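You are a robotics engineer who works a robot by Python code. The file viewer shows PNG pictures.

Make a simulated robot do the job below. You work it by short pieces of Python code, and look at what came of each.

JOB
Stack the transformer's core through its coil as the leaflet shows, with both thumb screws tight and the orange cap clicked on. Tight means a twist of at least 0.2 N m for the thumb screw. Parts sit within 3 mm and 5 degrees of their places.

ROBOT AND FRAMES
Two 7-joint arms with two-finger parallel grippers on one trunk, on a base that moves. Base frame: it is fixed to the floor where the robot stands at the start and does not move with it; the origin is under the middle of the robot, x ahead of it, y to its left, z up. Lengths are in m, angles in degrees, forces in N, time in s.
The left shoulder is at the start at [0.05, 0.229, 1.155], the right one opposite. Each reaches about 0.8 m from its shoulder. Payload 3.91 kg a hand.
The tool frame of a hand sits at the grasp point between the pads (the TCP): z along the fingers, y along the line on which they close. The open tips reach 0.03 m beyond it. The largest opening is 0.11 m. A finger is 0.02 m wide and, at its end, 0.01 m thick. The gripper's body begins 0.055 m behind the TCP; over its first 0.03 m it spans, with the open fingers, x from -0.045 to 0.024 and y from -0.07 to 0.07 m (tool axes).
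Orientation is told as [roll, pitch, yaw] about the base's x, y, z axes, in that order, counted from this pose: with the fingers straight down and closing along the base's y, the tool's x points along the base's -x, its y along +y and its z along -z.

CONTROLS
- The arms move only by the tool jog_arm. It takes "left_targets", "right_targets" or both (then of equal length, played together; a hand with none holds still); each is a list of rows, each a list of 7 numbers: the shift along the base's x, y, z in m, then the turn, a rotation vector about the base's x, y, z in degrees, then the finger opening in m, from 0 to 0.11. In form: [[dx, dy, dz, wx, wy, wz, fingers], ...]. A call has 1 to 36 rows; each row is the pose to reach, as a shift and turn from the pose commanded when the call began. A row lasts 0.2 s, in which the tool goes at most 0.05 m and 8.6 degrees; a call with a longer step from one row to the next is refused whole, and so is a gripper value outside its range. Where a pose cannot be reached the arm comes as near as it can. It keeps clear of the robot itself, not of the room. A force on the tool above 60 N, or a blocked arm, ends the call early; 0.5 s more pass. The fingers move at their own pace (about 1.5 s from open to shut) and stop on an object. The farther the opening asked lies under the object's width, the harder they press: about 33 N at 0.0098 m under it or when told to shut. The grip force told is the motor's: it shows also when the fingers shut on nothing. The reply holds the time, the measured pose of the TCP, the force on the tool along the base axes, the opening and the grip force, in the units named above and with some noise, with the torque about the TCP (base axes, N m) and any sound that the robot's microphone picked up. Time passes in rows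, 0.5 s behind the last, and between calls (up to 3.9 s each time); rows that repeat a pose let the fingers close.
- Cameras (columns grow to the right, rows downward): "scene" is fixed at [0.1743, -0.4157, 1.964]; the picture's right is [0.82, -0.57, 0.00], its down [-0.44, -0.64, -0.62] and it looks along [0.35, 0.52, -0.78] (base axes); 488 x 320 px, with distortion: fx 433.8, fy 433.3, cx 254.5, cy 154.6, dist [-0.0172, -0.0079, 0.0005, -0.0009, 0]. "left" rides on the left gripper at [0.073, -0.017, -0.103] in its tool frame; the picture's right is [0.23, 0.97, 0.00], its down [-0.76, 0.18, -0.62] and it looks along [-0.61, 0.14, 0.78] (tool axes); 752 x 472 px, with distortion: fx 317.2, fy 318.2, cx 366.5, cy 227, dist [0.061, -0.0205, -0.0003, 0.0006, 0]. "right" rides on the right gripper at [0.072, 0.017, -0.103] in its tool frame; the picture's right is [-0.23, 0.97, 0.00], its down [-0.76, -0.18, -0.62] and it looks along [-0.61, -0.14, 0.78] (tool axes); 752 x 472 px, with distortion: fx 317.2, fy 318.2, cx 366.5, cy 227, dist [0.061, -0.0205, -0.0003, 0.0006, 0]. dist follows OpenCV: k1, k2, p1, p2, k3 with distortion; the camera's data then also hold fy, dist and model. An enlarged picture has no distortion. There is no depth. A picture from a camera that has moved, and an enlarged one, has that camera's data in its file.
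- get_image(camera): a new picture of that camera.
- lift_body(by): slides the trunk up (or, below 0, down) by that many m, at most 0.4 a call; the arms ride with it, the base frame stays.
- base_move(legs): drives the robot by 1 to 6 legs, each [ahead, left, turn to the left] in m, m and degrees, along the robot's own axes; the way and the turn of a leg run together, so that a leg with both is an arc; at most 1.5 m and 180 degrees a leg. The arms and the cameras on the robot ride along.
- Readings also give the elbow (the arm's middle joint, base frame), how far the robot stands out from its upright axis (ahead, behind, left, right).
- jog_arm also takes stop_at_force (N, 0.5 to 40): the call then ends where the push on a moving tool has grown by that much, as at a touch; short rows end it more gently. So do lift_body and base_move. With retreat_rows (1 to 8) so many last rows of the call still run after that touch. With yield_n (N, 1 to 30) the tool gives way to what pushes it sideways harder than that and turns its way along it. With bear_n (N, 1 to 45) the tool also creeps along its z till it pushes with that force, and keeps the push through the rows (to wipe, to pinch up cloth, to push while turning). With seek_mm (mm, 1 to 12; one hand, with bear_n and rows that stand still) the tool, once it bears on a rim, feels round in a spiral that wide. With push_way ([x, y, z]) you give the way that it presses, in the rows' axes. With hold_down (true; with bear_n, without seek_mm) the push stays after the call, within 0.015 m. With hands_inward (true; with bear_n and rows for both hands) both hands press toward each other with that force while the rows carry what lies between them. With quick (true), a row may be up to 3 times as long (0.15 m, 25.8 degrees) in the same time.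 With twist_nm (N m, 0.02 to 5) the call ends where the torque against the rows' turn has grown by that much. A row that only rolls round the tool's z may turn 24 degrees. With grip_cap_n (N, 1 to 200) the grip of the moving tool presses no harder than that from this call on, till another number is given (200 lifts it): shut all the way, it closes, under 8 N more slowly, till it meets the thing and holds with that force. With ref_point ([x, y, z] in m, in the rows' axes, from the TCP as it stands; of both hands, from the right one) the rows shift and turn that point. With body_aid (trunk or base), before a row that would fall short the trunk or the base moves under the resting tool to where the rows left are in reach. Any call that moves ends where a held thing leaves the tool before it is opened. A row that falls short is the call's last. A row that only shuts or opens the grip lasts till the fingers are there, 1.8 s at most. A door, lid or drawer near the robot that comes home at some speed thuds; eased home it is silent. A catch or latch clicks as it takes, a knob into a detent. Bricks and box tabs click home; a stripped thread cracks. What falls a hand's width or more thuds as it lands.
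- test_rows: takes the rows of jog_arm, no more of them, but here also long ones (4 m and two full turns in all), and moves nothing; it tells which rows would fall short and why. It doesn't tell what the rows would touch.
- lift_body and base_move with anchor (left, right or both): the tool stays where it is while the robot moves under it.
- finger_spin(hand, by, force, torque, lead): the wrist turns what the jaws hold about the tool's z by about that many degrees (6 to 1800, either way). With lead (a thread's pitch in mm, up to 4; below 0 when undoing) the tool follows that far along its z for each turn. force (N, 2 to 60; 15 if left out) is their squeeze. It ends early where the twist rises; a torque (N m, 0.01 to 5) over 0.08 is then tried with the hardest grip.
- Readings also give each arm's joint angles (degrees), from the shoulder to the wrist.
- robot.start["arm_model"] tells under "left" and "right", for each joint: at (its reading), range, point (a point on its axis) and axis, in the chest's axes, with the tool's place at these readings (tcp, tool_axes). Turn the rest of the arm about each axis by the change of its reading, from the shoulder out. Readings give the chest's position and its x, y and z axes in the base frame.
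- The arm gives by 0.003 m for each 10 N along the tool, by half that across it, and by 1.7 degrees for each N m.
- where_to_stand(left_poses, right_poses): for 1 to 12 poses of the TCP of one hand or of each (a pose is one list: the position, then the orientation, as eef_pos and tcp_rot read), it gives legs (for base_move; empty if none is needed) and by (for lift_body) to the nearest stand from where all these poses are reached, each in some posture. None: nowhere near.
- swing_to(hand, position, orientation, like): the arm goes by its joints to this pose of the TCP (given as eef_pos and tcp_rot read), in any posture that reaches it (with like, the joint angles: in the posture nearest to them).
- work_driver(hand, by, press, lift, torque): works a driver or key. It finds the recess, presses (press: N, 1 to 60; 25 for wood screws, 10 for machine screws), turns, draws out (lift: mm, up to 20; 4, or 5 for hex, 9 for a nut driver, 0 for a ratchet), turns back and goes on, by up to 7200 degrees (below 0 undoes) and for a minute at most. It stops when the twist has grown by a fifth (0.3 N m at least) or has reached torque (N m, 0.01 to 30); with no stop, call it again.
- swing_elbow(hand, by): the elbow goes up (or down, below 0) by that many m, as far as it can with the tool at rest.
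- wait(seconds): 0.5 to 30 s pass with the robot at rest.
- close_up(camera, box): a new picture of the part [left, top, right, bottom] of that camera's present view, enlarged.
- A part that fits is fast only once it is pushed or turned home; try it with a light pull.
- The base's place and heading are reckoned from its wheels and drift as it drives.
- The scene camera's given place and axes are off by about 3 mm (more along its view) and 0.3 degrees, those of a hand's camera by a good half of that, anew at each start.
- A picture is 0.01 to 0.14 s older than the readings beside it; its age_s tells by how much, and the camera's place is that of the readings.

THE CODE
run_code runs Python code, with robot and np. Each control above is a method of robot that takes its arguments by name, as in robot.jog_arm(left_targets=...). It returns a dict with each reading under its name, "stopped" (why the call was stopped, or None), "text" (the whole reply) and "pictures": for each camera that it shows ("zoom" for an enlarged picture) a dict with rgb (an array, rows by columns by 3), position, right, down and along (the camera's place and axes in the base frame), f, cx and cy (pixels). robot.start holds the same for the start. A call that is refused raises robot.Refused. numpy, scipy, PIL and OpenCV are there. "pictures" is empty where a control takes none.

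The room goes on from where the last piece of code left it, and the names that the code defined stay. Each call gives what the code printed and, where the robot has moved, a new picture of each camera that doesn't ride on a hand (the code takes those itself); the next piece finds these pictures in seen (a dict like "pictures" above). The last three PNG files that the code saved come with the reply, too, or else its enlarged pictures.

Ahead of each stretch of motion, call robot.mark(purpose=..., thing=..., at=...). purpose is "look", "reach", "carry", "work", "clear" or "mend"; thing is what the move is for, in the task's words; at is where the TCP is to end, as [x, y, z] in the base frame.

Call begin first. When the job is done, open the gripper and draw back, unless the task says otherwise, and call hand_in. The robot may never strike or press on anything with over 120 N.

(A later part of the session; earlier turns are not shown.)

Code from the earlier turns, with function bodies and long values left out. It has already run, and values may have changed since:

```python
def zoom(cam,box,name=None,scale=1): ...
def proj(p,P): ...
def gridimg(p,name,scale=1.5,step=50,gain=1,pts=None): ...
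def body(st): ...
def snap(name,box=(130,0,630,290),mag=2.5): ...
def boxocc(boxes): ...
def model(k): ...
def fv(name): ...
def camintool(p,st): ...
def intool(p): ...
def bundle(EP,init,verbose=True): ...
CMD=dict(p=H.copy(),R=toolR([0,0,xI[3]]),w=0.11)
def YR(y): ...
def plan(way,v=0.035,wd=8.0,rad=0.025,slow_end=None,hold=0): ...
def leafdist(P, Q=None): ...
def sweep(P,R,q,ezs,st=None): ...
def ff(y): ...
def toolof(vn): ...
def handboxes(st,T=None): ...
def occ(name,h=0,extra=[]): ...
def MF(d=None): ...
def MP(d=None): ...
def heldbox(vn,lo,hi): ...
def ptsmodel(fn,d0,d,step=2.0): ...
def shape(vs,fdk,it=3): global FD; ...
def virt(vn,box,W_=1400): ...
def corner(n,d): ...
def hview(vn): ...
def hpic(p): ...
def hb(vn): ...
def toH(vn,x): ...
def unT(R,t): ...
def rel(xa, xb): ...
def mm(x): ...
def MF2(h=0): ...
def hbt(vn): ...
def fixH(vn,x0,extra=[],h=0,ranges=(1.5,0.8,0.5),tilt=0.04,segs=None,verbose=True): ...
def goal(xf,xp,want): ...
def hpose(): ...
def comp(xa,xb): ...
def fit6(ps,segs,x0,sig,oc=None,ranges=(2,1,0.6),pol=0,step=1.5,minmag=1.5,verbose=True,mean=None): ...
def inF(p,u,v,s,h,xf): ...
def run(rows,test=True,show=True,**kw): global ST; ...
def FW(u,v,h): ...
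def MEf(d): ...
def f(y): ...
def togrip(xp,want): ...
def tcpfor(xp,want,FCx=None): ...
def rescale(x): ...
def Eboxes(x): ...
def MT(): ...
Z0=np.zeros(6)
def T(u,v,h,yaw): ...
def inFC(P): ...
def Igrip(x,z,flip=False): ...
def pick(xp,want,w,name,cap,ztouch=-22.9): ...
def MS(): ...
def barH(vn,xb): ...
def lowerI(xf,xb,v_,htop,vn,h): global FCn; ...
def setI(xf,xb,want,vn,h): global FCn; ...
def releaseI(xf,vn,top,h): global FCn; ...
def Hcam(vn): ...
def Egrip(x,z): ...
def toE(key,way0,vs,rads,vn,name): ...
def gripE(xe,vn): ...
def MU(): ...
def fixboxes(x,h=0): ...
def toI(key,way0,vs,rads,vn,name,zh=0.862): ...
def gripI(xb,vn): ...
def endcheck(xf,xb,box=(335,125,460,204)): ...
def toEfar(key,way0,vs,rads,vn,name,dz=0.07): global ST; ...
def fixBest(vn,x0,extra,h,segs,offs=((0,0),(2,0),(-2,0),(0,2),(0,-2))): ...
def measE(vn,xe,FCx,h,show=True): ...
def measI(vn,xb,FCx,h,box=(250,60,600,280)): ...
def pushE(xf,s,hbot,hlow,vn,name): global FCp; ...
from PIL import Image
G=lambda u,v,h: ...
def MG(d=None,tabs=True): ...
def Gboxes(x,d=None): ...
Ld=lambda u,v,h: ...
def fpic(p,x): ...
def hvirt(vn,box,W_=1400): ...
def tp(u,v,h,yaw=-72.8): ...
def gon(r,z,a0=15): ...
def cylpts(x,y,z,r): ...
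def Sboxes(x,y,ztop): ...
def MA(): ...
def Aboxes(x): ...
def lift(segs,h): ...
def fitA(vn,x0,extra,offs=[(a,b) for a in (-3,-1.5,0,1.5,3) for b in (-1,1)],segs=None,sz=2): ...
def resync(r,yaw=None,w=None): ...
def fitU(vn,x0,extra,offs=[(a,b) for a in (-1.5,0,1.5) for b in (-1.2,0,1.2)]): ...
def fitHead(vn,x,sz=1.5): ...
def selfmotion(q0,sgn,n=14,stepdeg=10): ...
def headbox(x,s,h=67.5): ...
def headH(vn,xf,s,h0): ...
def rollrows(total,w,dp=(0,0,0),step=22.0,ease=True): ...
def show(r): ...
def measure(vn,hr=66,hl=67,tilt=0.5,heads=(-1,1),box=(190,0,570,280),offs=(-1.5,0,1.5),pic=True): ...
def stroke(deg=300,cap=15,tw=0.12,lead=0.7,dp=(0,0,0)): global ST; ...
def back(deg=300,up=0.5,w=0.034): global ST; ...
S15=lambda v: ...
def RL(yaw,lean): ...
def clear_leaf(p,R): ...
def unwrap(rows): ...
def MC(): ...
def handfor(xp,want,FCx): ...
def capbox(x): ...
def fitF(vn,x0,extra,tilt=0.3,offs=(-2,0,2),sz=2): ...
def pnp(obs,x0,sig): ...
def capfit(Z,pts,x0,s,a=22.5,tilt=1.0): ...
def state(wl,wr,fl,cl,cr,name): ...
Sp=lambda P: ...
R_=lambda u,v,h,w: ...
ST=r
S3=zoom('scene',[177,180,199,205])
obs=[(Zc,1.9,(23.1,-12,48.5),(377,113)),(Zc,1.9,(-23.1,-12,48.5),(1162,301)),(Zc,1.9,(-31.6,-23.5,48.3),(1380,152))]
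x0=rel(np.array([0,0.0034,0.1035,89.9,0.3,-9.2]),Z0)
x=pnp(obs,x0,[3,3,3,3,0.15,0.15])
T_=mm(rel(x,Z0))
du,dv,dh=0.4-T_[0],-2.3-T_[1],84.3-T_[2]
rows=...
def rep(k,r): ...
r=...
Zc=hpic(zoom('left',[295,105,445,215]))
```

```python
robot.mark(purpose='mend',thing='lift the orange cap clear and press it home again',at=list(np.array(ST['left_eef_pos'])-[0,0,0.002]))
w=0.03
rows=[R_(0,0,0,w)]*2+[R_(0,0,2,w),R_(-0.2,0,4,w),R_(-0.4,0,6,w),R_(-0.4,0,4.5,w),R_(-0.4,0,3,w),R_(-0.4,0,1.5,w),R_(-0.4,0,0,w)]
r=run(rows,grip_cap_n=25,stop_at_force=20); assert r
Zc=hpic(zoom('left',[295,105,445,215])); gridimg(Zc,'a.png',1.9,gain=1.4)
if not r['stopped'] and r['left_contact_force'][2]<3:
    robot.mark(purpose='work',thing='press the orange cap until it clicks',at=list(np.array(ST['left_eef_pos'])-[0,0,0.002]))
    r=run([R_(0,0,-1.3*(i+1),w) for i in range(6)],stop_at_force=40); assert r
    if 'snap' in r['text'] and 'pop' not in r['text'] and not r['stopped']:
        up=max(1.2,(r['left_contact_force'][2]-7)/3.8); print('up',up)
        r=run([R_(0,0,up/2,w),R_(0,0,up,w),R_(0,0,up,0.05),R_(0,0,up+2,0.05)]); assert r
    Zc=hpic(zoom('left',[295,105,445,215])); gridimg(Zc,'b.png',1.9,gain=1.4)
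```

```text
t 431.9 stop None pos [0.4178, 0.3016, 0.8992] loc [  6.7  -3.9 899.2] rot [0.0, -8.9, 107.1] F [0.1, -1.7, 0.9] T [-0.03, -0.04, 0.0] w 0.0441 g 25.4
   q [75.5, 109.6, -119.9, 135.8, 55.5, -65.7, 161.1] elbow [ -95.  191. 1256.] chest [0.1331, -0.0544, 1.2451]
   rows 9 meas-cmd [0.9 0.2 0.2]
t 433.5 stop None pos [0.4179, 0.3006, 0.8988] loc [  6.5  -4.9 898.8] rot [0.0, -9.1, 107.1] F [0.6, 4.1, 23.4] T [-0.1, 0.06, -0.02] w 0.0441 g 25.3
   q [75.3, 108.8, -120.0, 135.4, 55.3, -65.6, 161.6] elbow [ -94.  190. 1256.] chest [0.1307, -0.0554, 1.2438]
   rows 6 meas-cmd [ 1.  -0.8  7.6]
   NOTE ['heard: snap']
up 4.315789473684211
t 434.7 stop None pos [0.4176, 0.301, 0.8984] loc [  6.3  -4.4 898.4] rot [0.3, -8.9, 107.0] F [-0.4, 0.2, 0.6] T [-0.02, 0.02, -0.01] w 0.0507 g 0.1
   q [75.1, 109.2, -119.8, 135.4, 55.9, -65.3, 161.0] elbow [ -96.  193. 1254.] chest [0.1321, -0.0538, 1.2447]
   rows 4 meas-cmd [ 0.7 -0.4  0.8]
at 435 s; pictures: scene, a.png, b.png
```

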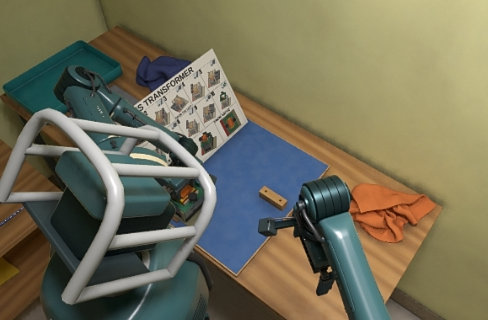

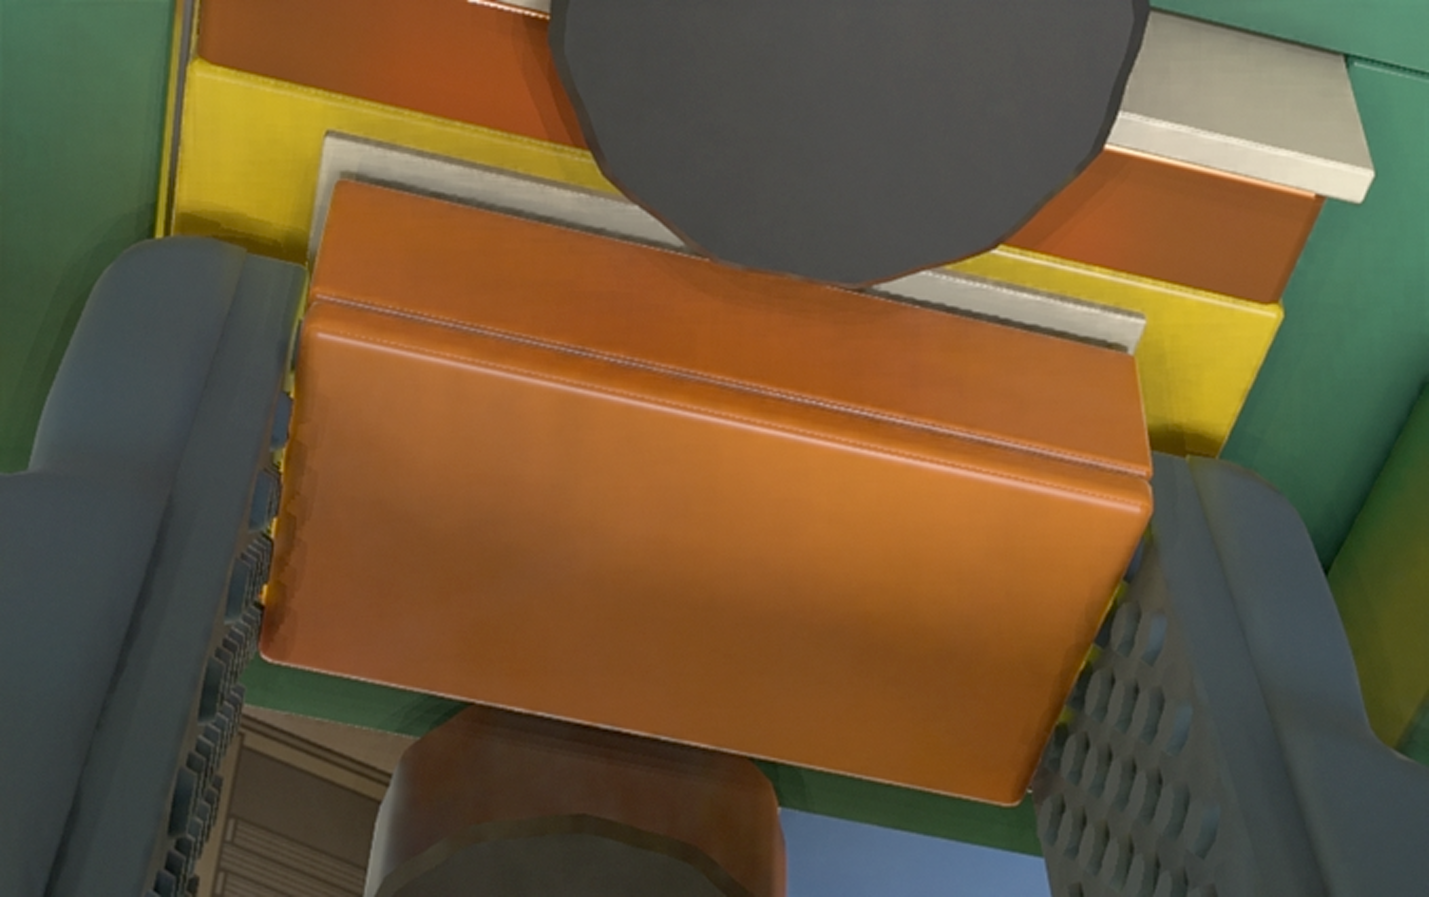

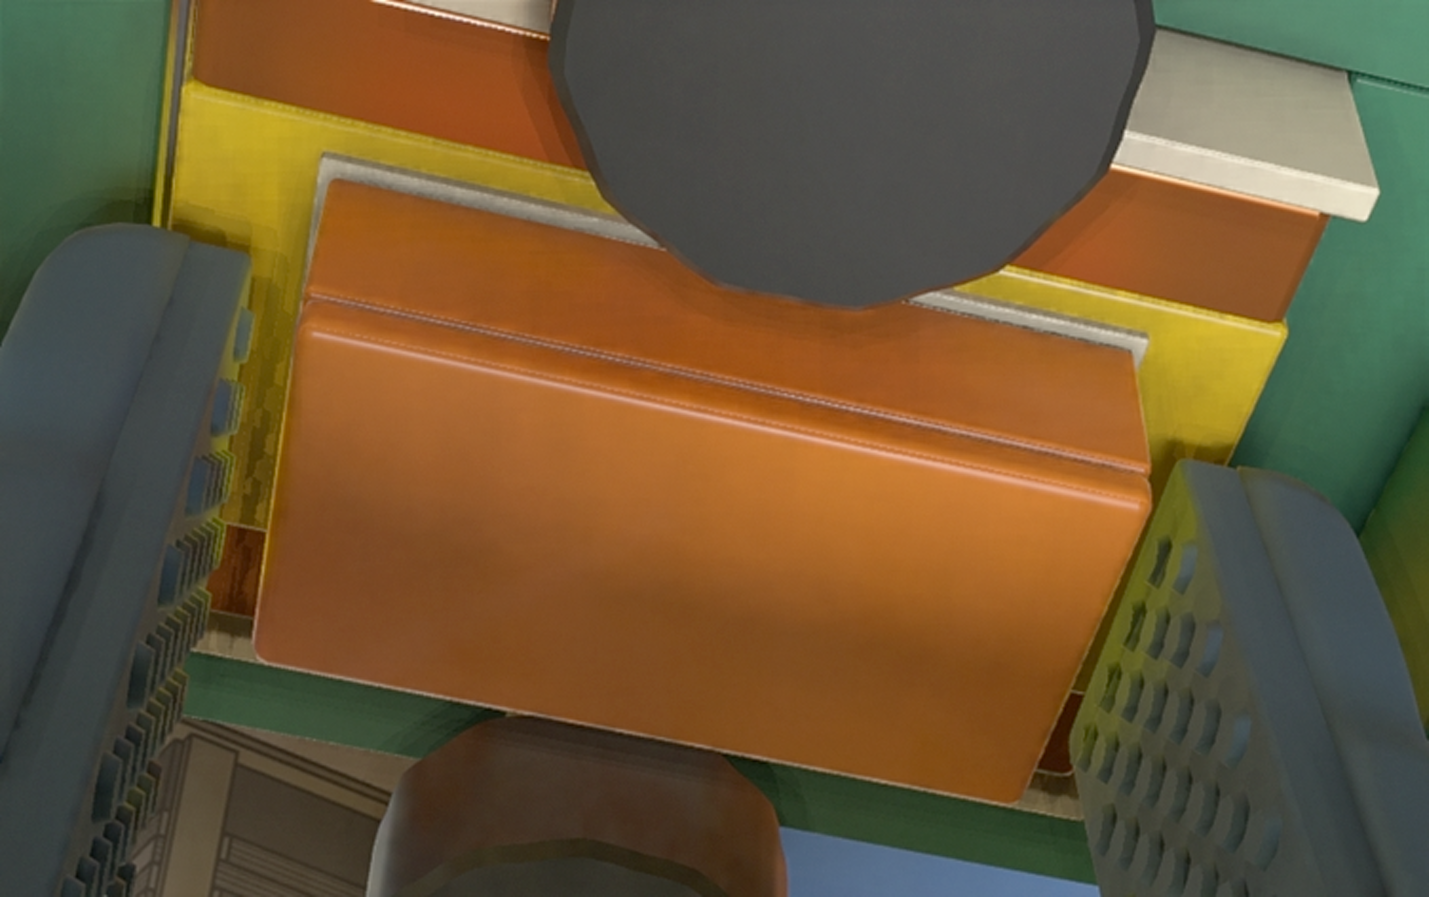

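```python
robot.mark(purpose='work',thing='try the orange cap with a light pull',at=list(np.array(ST['left_eef_pos'])+[0,0,0.003]))
r=run([[0,0,0,0,0,0,0.03]]*3,grip_cap_n=1,show=False); rep('pinch',r)
Zc=hpic(zoom('left',[295,105,445,215])); gridimg(Zc,'a.png',1.9,gain=1.4)
```

```text
pinch t 435.9 mean [0.31, 0.18, 0.2] T [0.03, -0.04, 0.0] w 0.0447 g 1.9 []
at 436 s; pictures: scene, a.png
```

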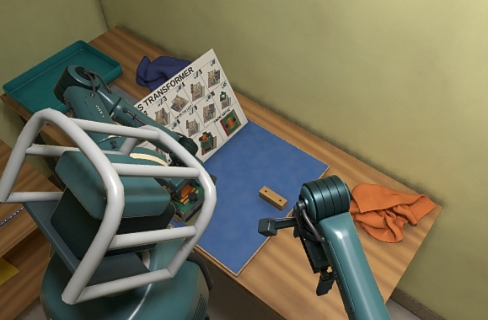

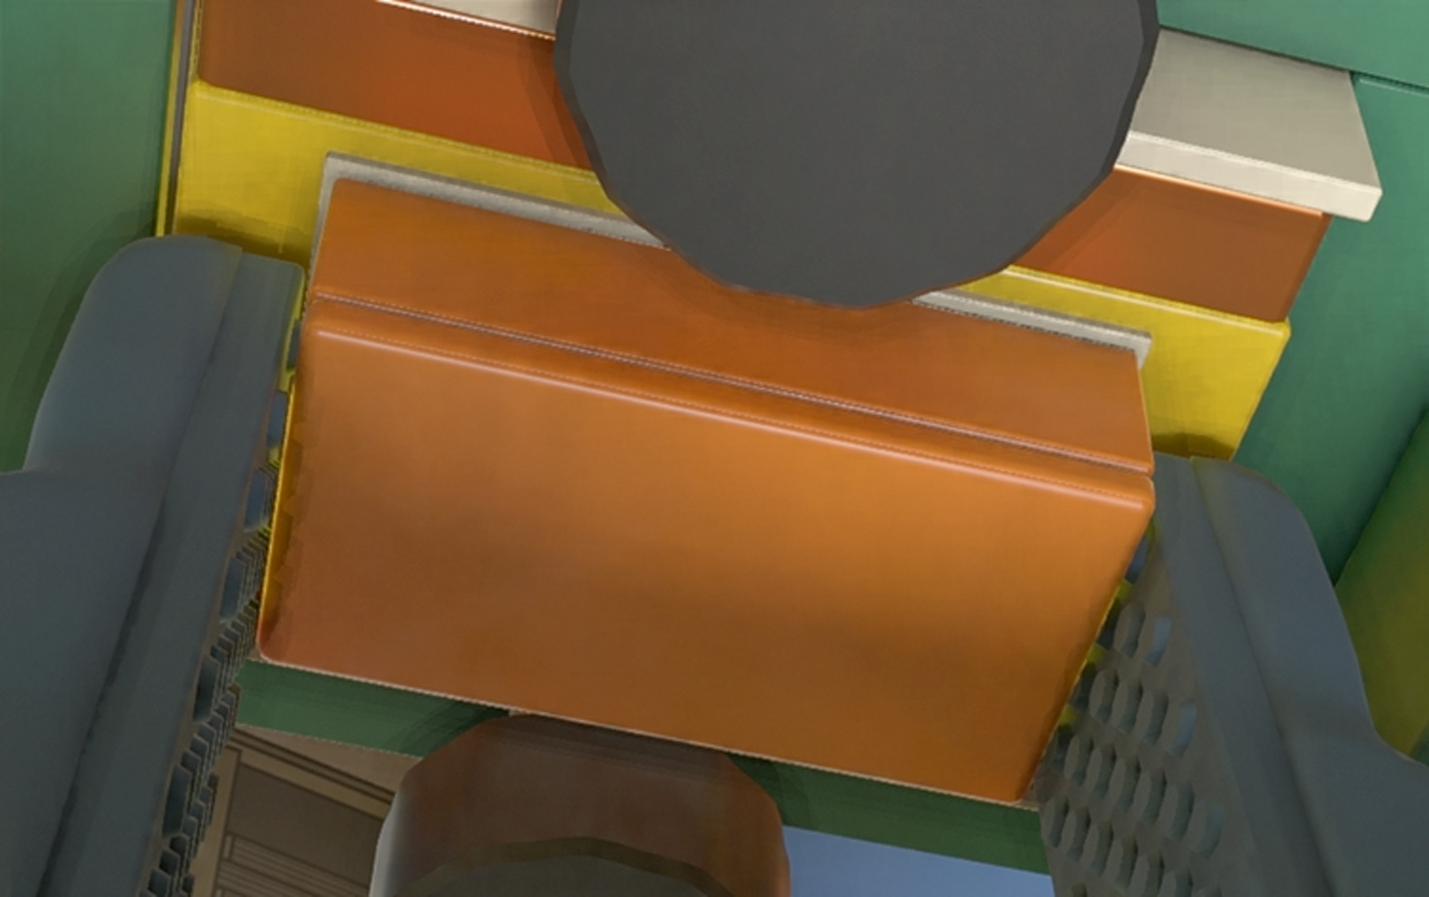

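```python
r=run([R_(0,0,1.2,0.03),R_(0,0,2.4,0.03),R_(0,0,2.4,0.03),R_(0,0,2.4,0.03)],show=False); rep('pull',r); print(r['stopped'],r['left_contact_force'])
Zc=hpic(zoom('left',[295,105,445,215])); gridimg(Zc,'a.png',1.9,gain=1.4)
```

```text
pull t 436.8 mean [-0.02, -0.3, 0.28] T [0.0, 0.03, -0.01] w 0.0447 g 1.8 ['heard: pop']
None [-0.7, 0.2, -0.2]
at 437 s; pictures: scene, a.png
```

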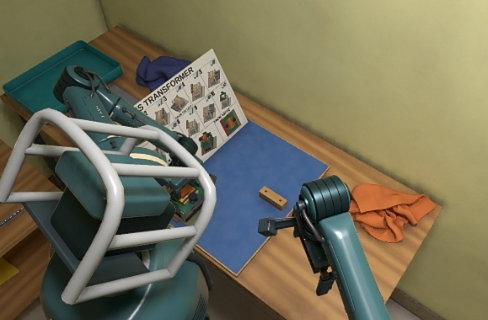

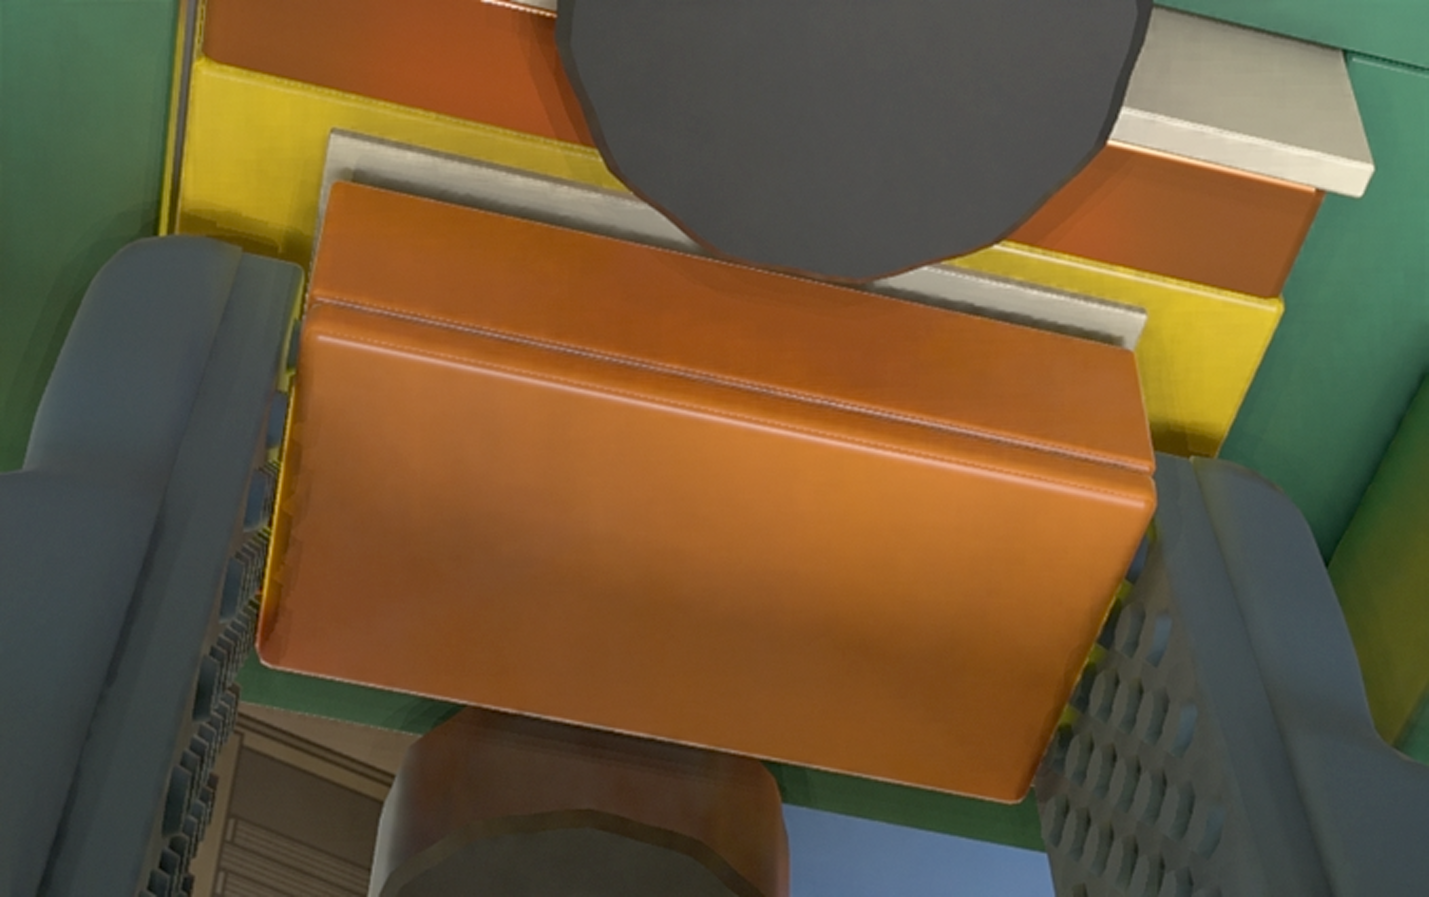

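```python
robot.mark(purpose='mend',thing='lift the orange cap clear and press it home again',at=list(np.array(ST['left_eef_pos'])-[0,0,0.0025]))
rows=[R_(0,0,0,w)]*2+[R_(0,0,2,w),R_(0,0,4,w),R_(0,0,5.5,w),R_(0,0,4,w),R_(0,0,2.5,w),R_(0,0,1,w),R_(0,0,-0.5,w)]
r=run(rows,grip_cap_n=28,stop_at_force=20); assert r
Zc=hpic(zoom('left',[295,105,445,215])); gridimg(Zc,'a.png',1.9,gain=1.4)
if not r['stopped'] and r['left_contact_force'][2]<3:
    robot.mark(purpose='work',thing='press the orange cap until it clicks',at=list(np.array(ST['left_eef_pos'])-[0,0,0.002]))
    r=run([R_(0,0,-1.5*(i+1),w) for i in range(6)],stop_at_force=40); assert r
    if 'snap' in r['text'] and 'pop' not in r['text'] and not r['stopped']:
        up=max(1.2,(r['left_contact_force'][2]-8)/3.8); print('up',up)
        robot.mark(purpose='clear',thing='let go of the orange cap',at=list(np.array(ST['left_eef_pos'])+[0,0,0.025]))
        r=run([R_(0,0,up/2,w),R_(0,0,up,w),R_(0,0,up,0.056),R_(0,0,up+4,0.056),R_(0,0,up+12,0.056),R_(0,0,up+21,0.056),R_(0,0,up+27,0.056)]); assert r
    snap('v100',(150,0,610,290))
    Zc=hpic(zoom('left',[295,55,445,165])); gridimg(Zc,'b.png',1.9,gain=1.4)
    S3=zoom('scene',[177,180,199,205]); gridimg(S3,'c.png',2,gain=1.2)
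```

```text
t 439.0 stop None pos [0.418, 0.3027, 0.8996] loc [  7.2  -2.9 899.6] rot [0.2, -8.7, 107.1] F [0.2, 0.2, 0.0] T [-0.03, 0.01, -0.02] w 0.0446 g 24.6
   q [77.5, 109.8, -121.4, 135.4, 55.9, -66.1, 160.2] elbow [-101.  194. 1259.] chest [0.1319, -0.0541, 1.2457]
   rows 9 meas-cmd [1.1 1.3 0.1]
t 440.4 stop None pos [0.4174, 0.3006, 0.8969] loc [  6.   -4.7 896.9] rot [0.4, -9.0, 107.0] F [-1.0, 4.9, 23.8] T [-0.02, 0.2, 0.03] w 0.0446 g 24.9
   q [77.3, 109.0, -121.7, 134.8, 55.9, -65.9, 160.5] elbow [ -95.  195. 1254.] chest [0.132, -0.0552, 1.2461]
   rows 6 meas-cmd [ 0.5 -0.8  6.4]
   NOTE ['heard: snap']
up 4.157894736842105
t 442.5 stop None pos [0.4164, 0.3009, 0.9199] loc [  5.1  -4.2 919.9] rot [-0.1, -8.9, 107.0] F [-0.3, 0.0, 0.3] T [-0.02, -0.01, -0.02] w 0.0563 g 0.2
   q [77.1, 112.9, -116.7, 138.3, 58.7, -69.6, 158.0] elbow [-113.  201. 1262.] chest [0.1318, -0.0539, 1.2458]
   rows 7 meas-cmd [-0.5 -0.5 -1.7]
at 442 s; pictures: scene, a.png, b.png, c.png
```

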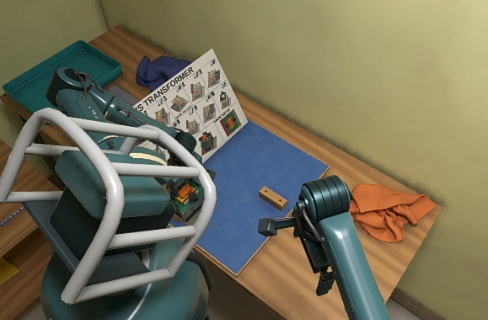

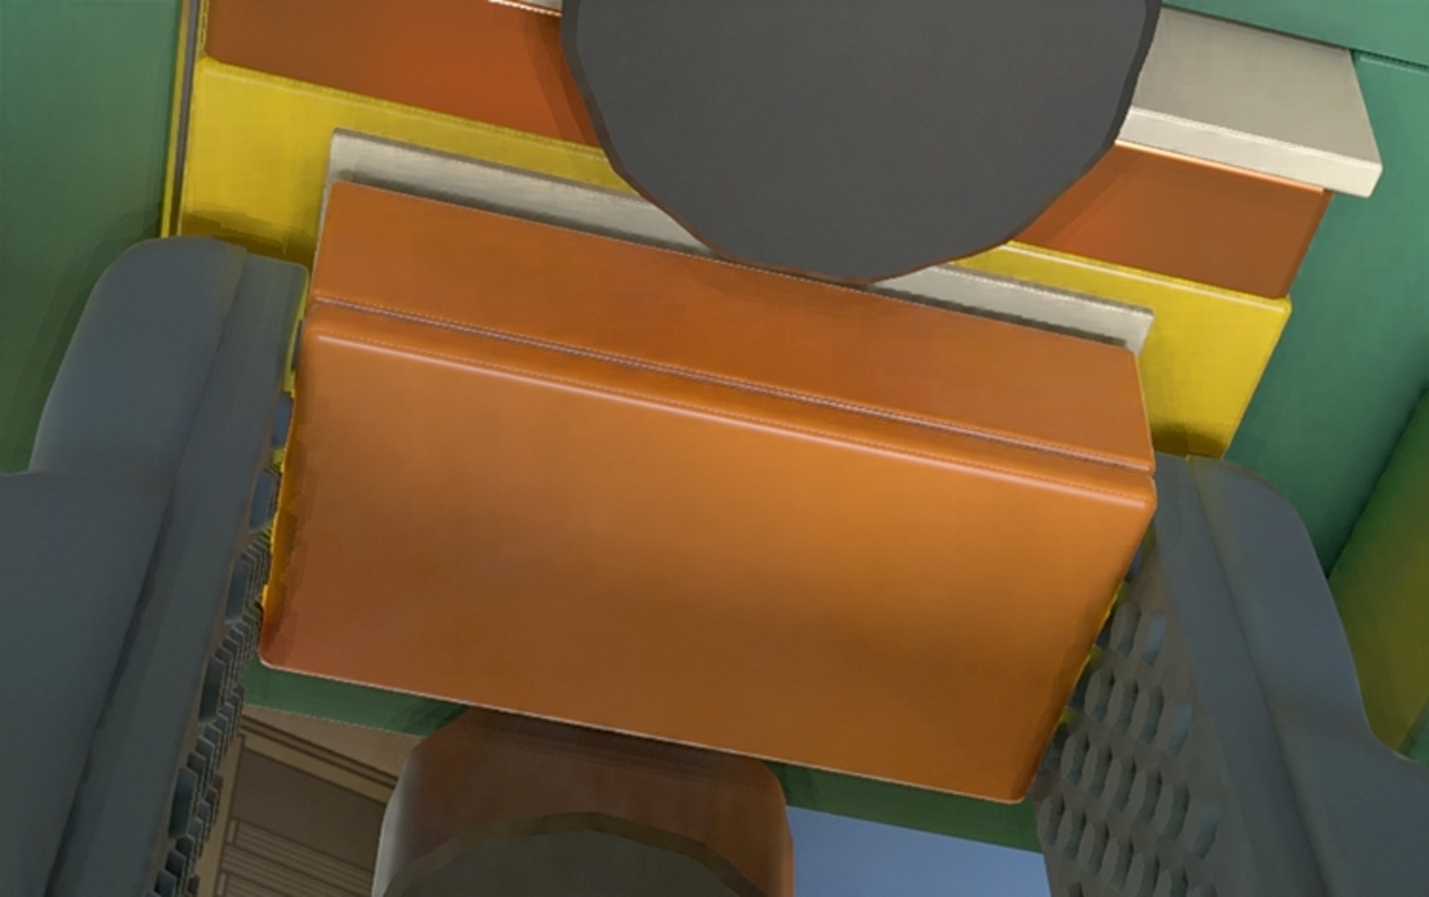

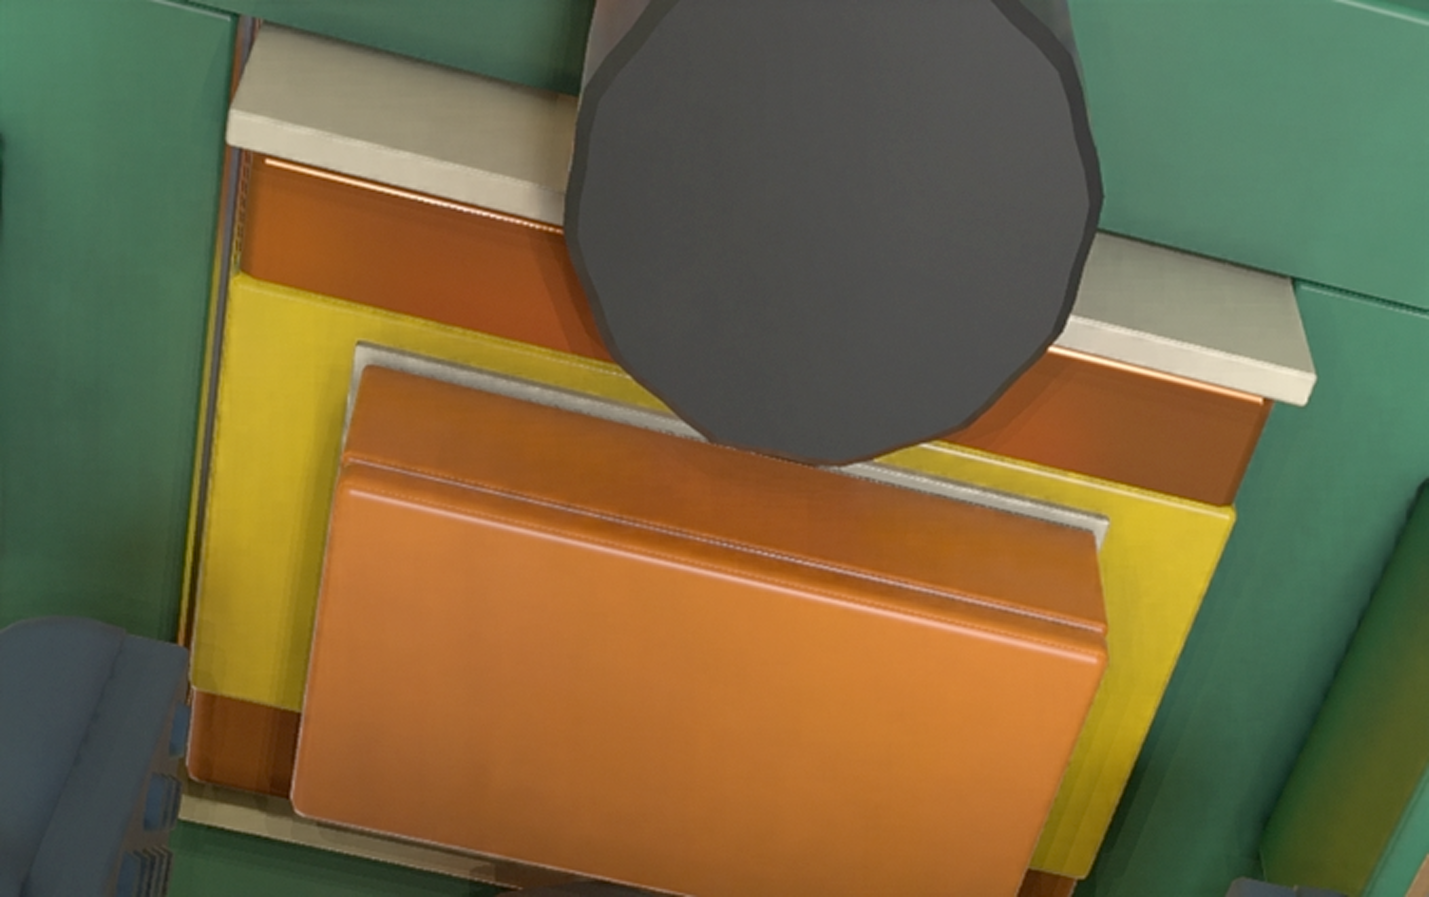

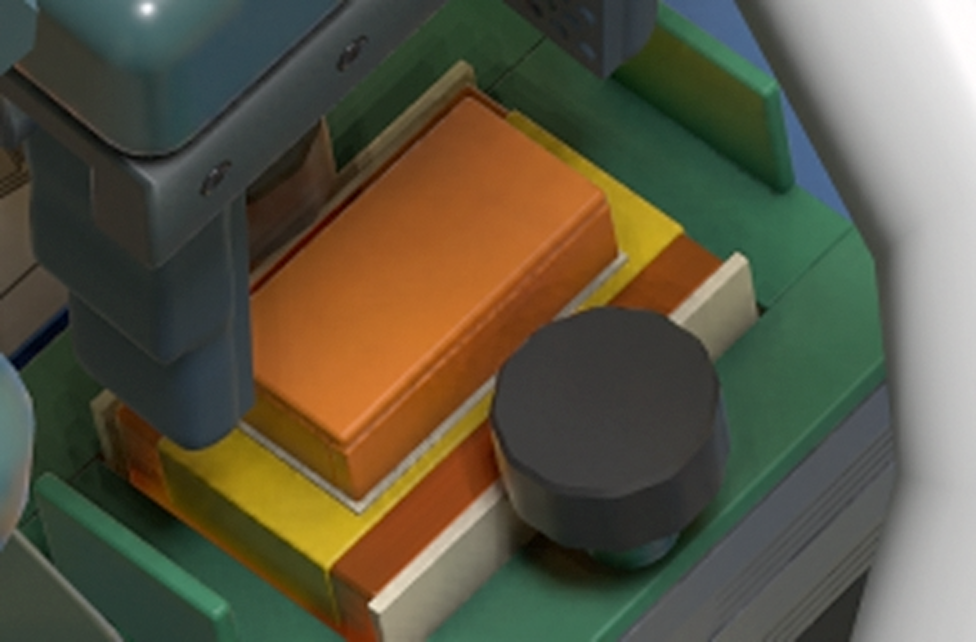

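```python
pE=FW(120,-130,190)
robot.mark(purpose='clear',thing='draw back from the finished transformer',at=list(pE))
way=[(CMD['p']+Ld(8,-6,35),CMD['R'],0.075),(pE,70,0.11)]
r=run(plan(way,v=[0.018,0.03],rad=0.02),grip_cap_n=200); assert r
r=robot.wait(seconds=5); ST=r; print([l for l in r['text'].split('\n') if 'heard' in l or 'left_mean' in l])
S3=zoom('scene',[177,180,199,205]); gridimg(S3,'a.png',2,gain=1.2)
Pf=robot.get_image(camera='left')['pictures']['left']; Image.fromarray(Pf['rgb']).save('b.png'); print(proj(Pf,[FW(0,0,30)]))
zoom('scene',[160,80,260,165],'c.png',2)
```

```text
t 444.6 stop None pos [0.5711, 0.2138, 1.0038] loc [ 126.6 -133.6 1003.8] rot [0.2, 0.4, 69.6] F [-0.3, -0.1, 0.4] T [0.0, 0.0, -0.01] w 0.1099 g 0.1
   q [85.7, 88.7, -96.7, 121.7, 84.5, -80.7, 121.3] elbow [   2.  138. 1244.] chest [0.1322, -0.0543, 1.2481]
   rows 9 meas-cmd [ 1.2 -1.   0.2]
['left_mean force: [0.05, 0.03, -0.14]']
[[543.164  171.7102]]
at 450 s; pictures: scene, a.png, b.png, c.png
```

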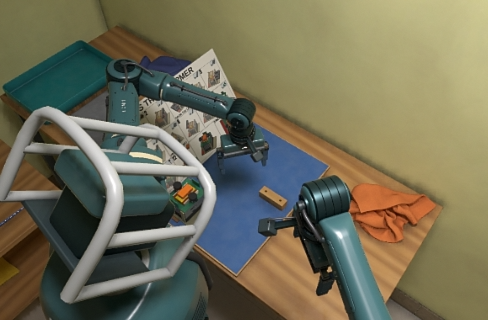

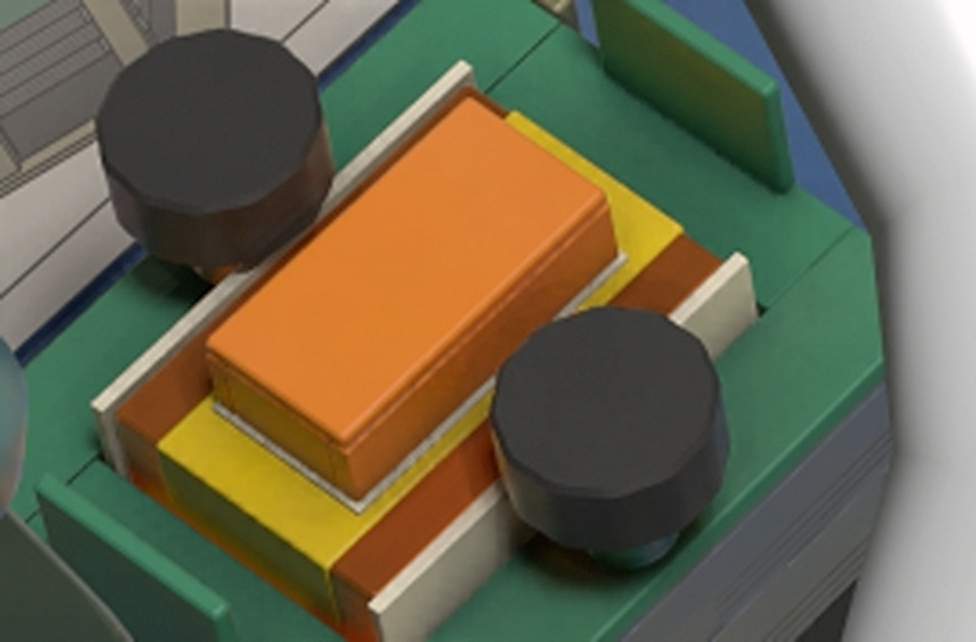

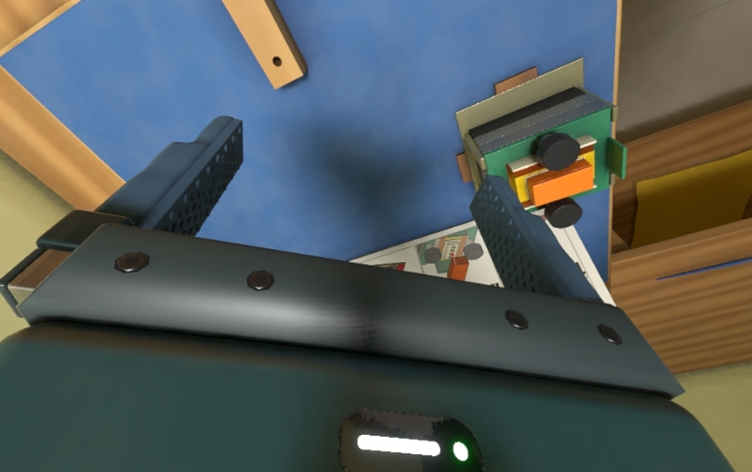

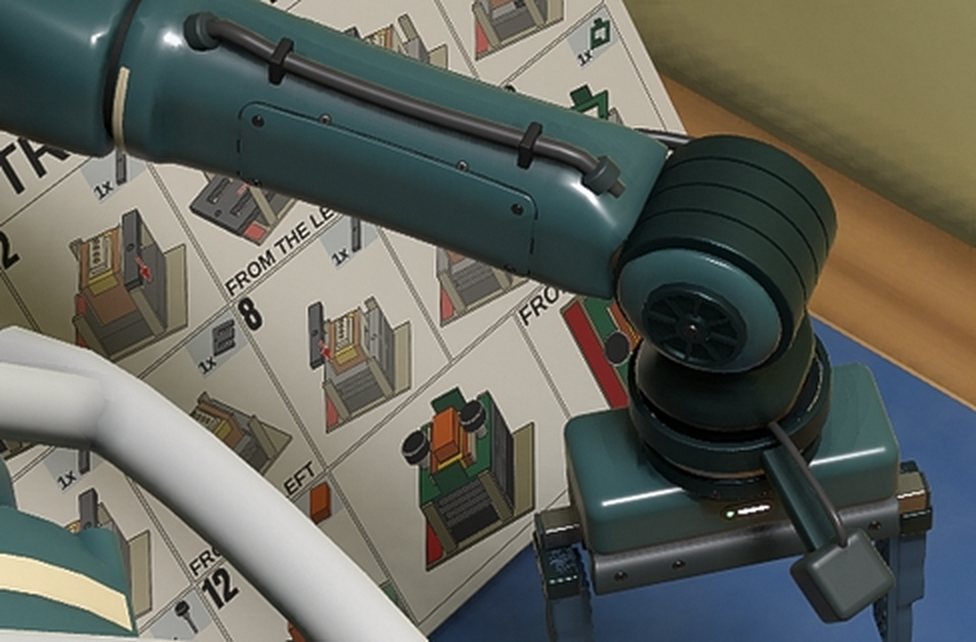

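```python
Zf=zoom('left',[440,45,650,235]); gridimg(Zf,'a.png',1.8,gain=1.5)
zoom('scene',[160,168,220,228],'b.png',1.8)
```

```text
at 450 s; pictures: a.png, b.png
```

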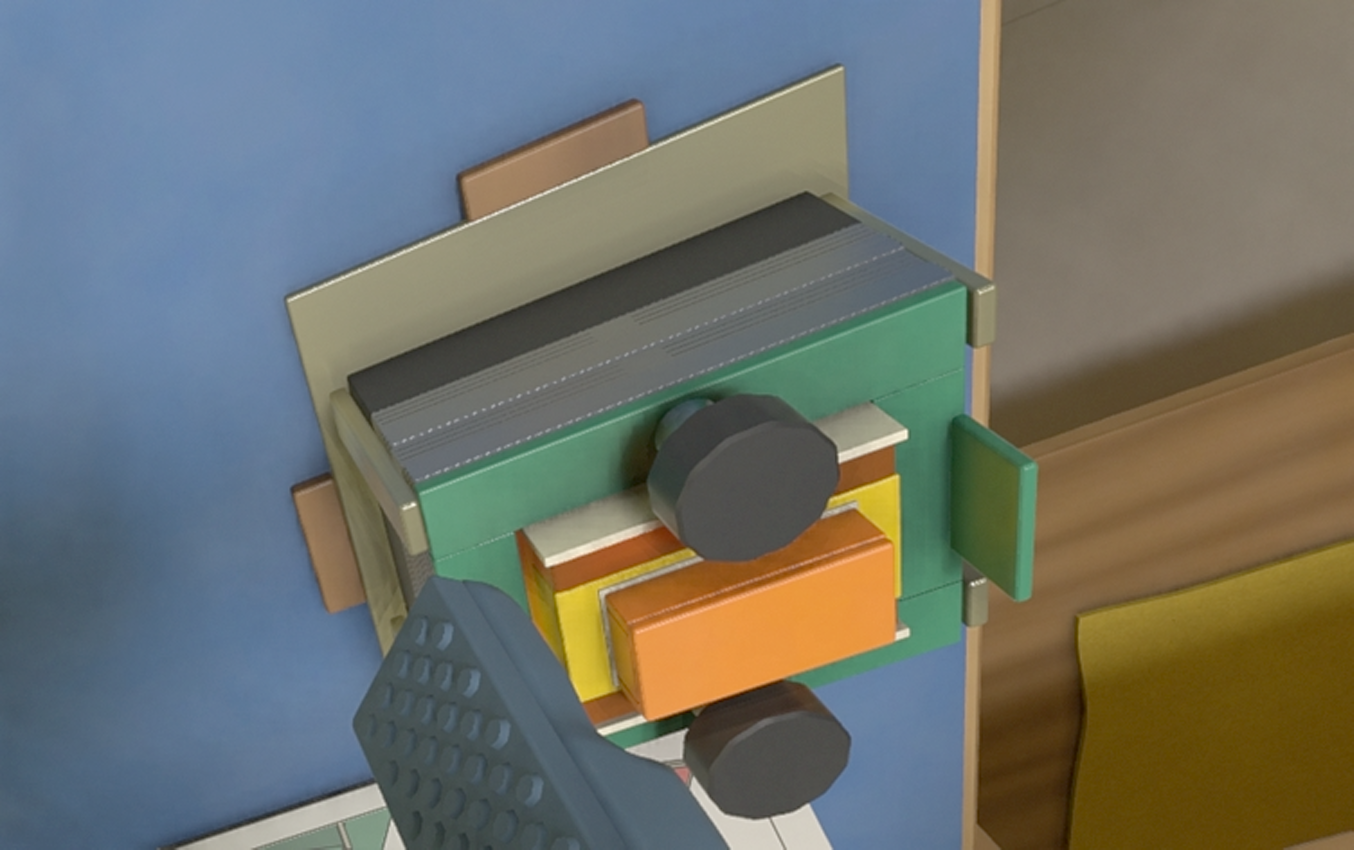

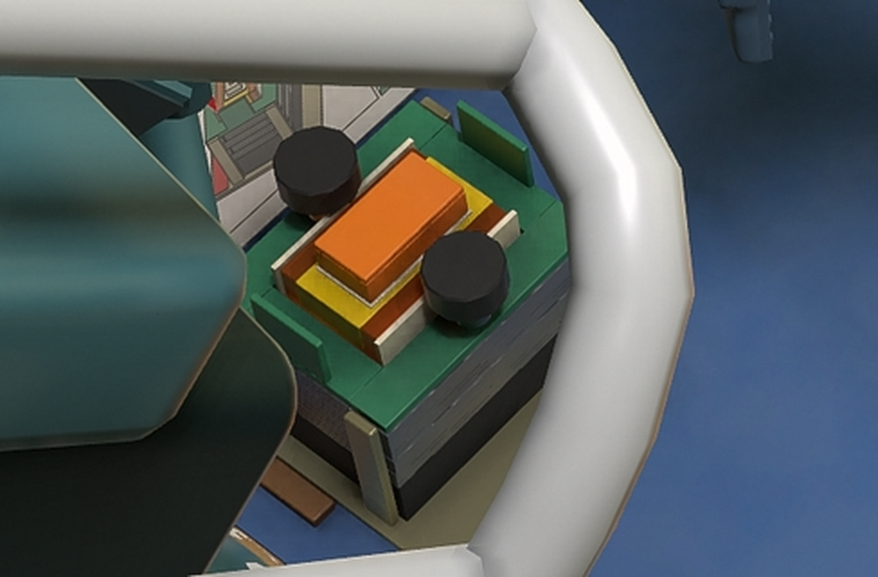

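Request:
hand_in()

```text
Handed in.
```

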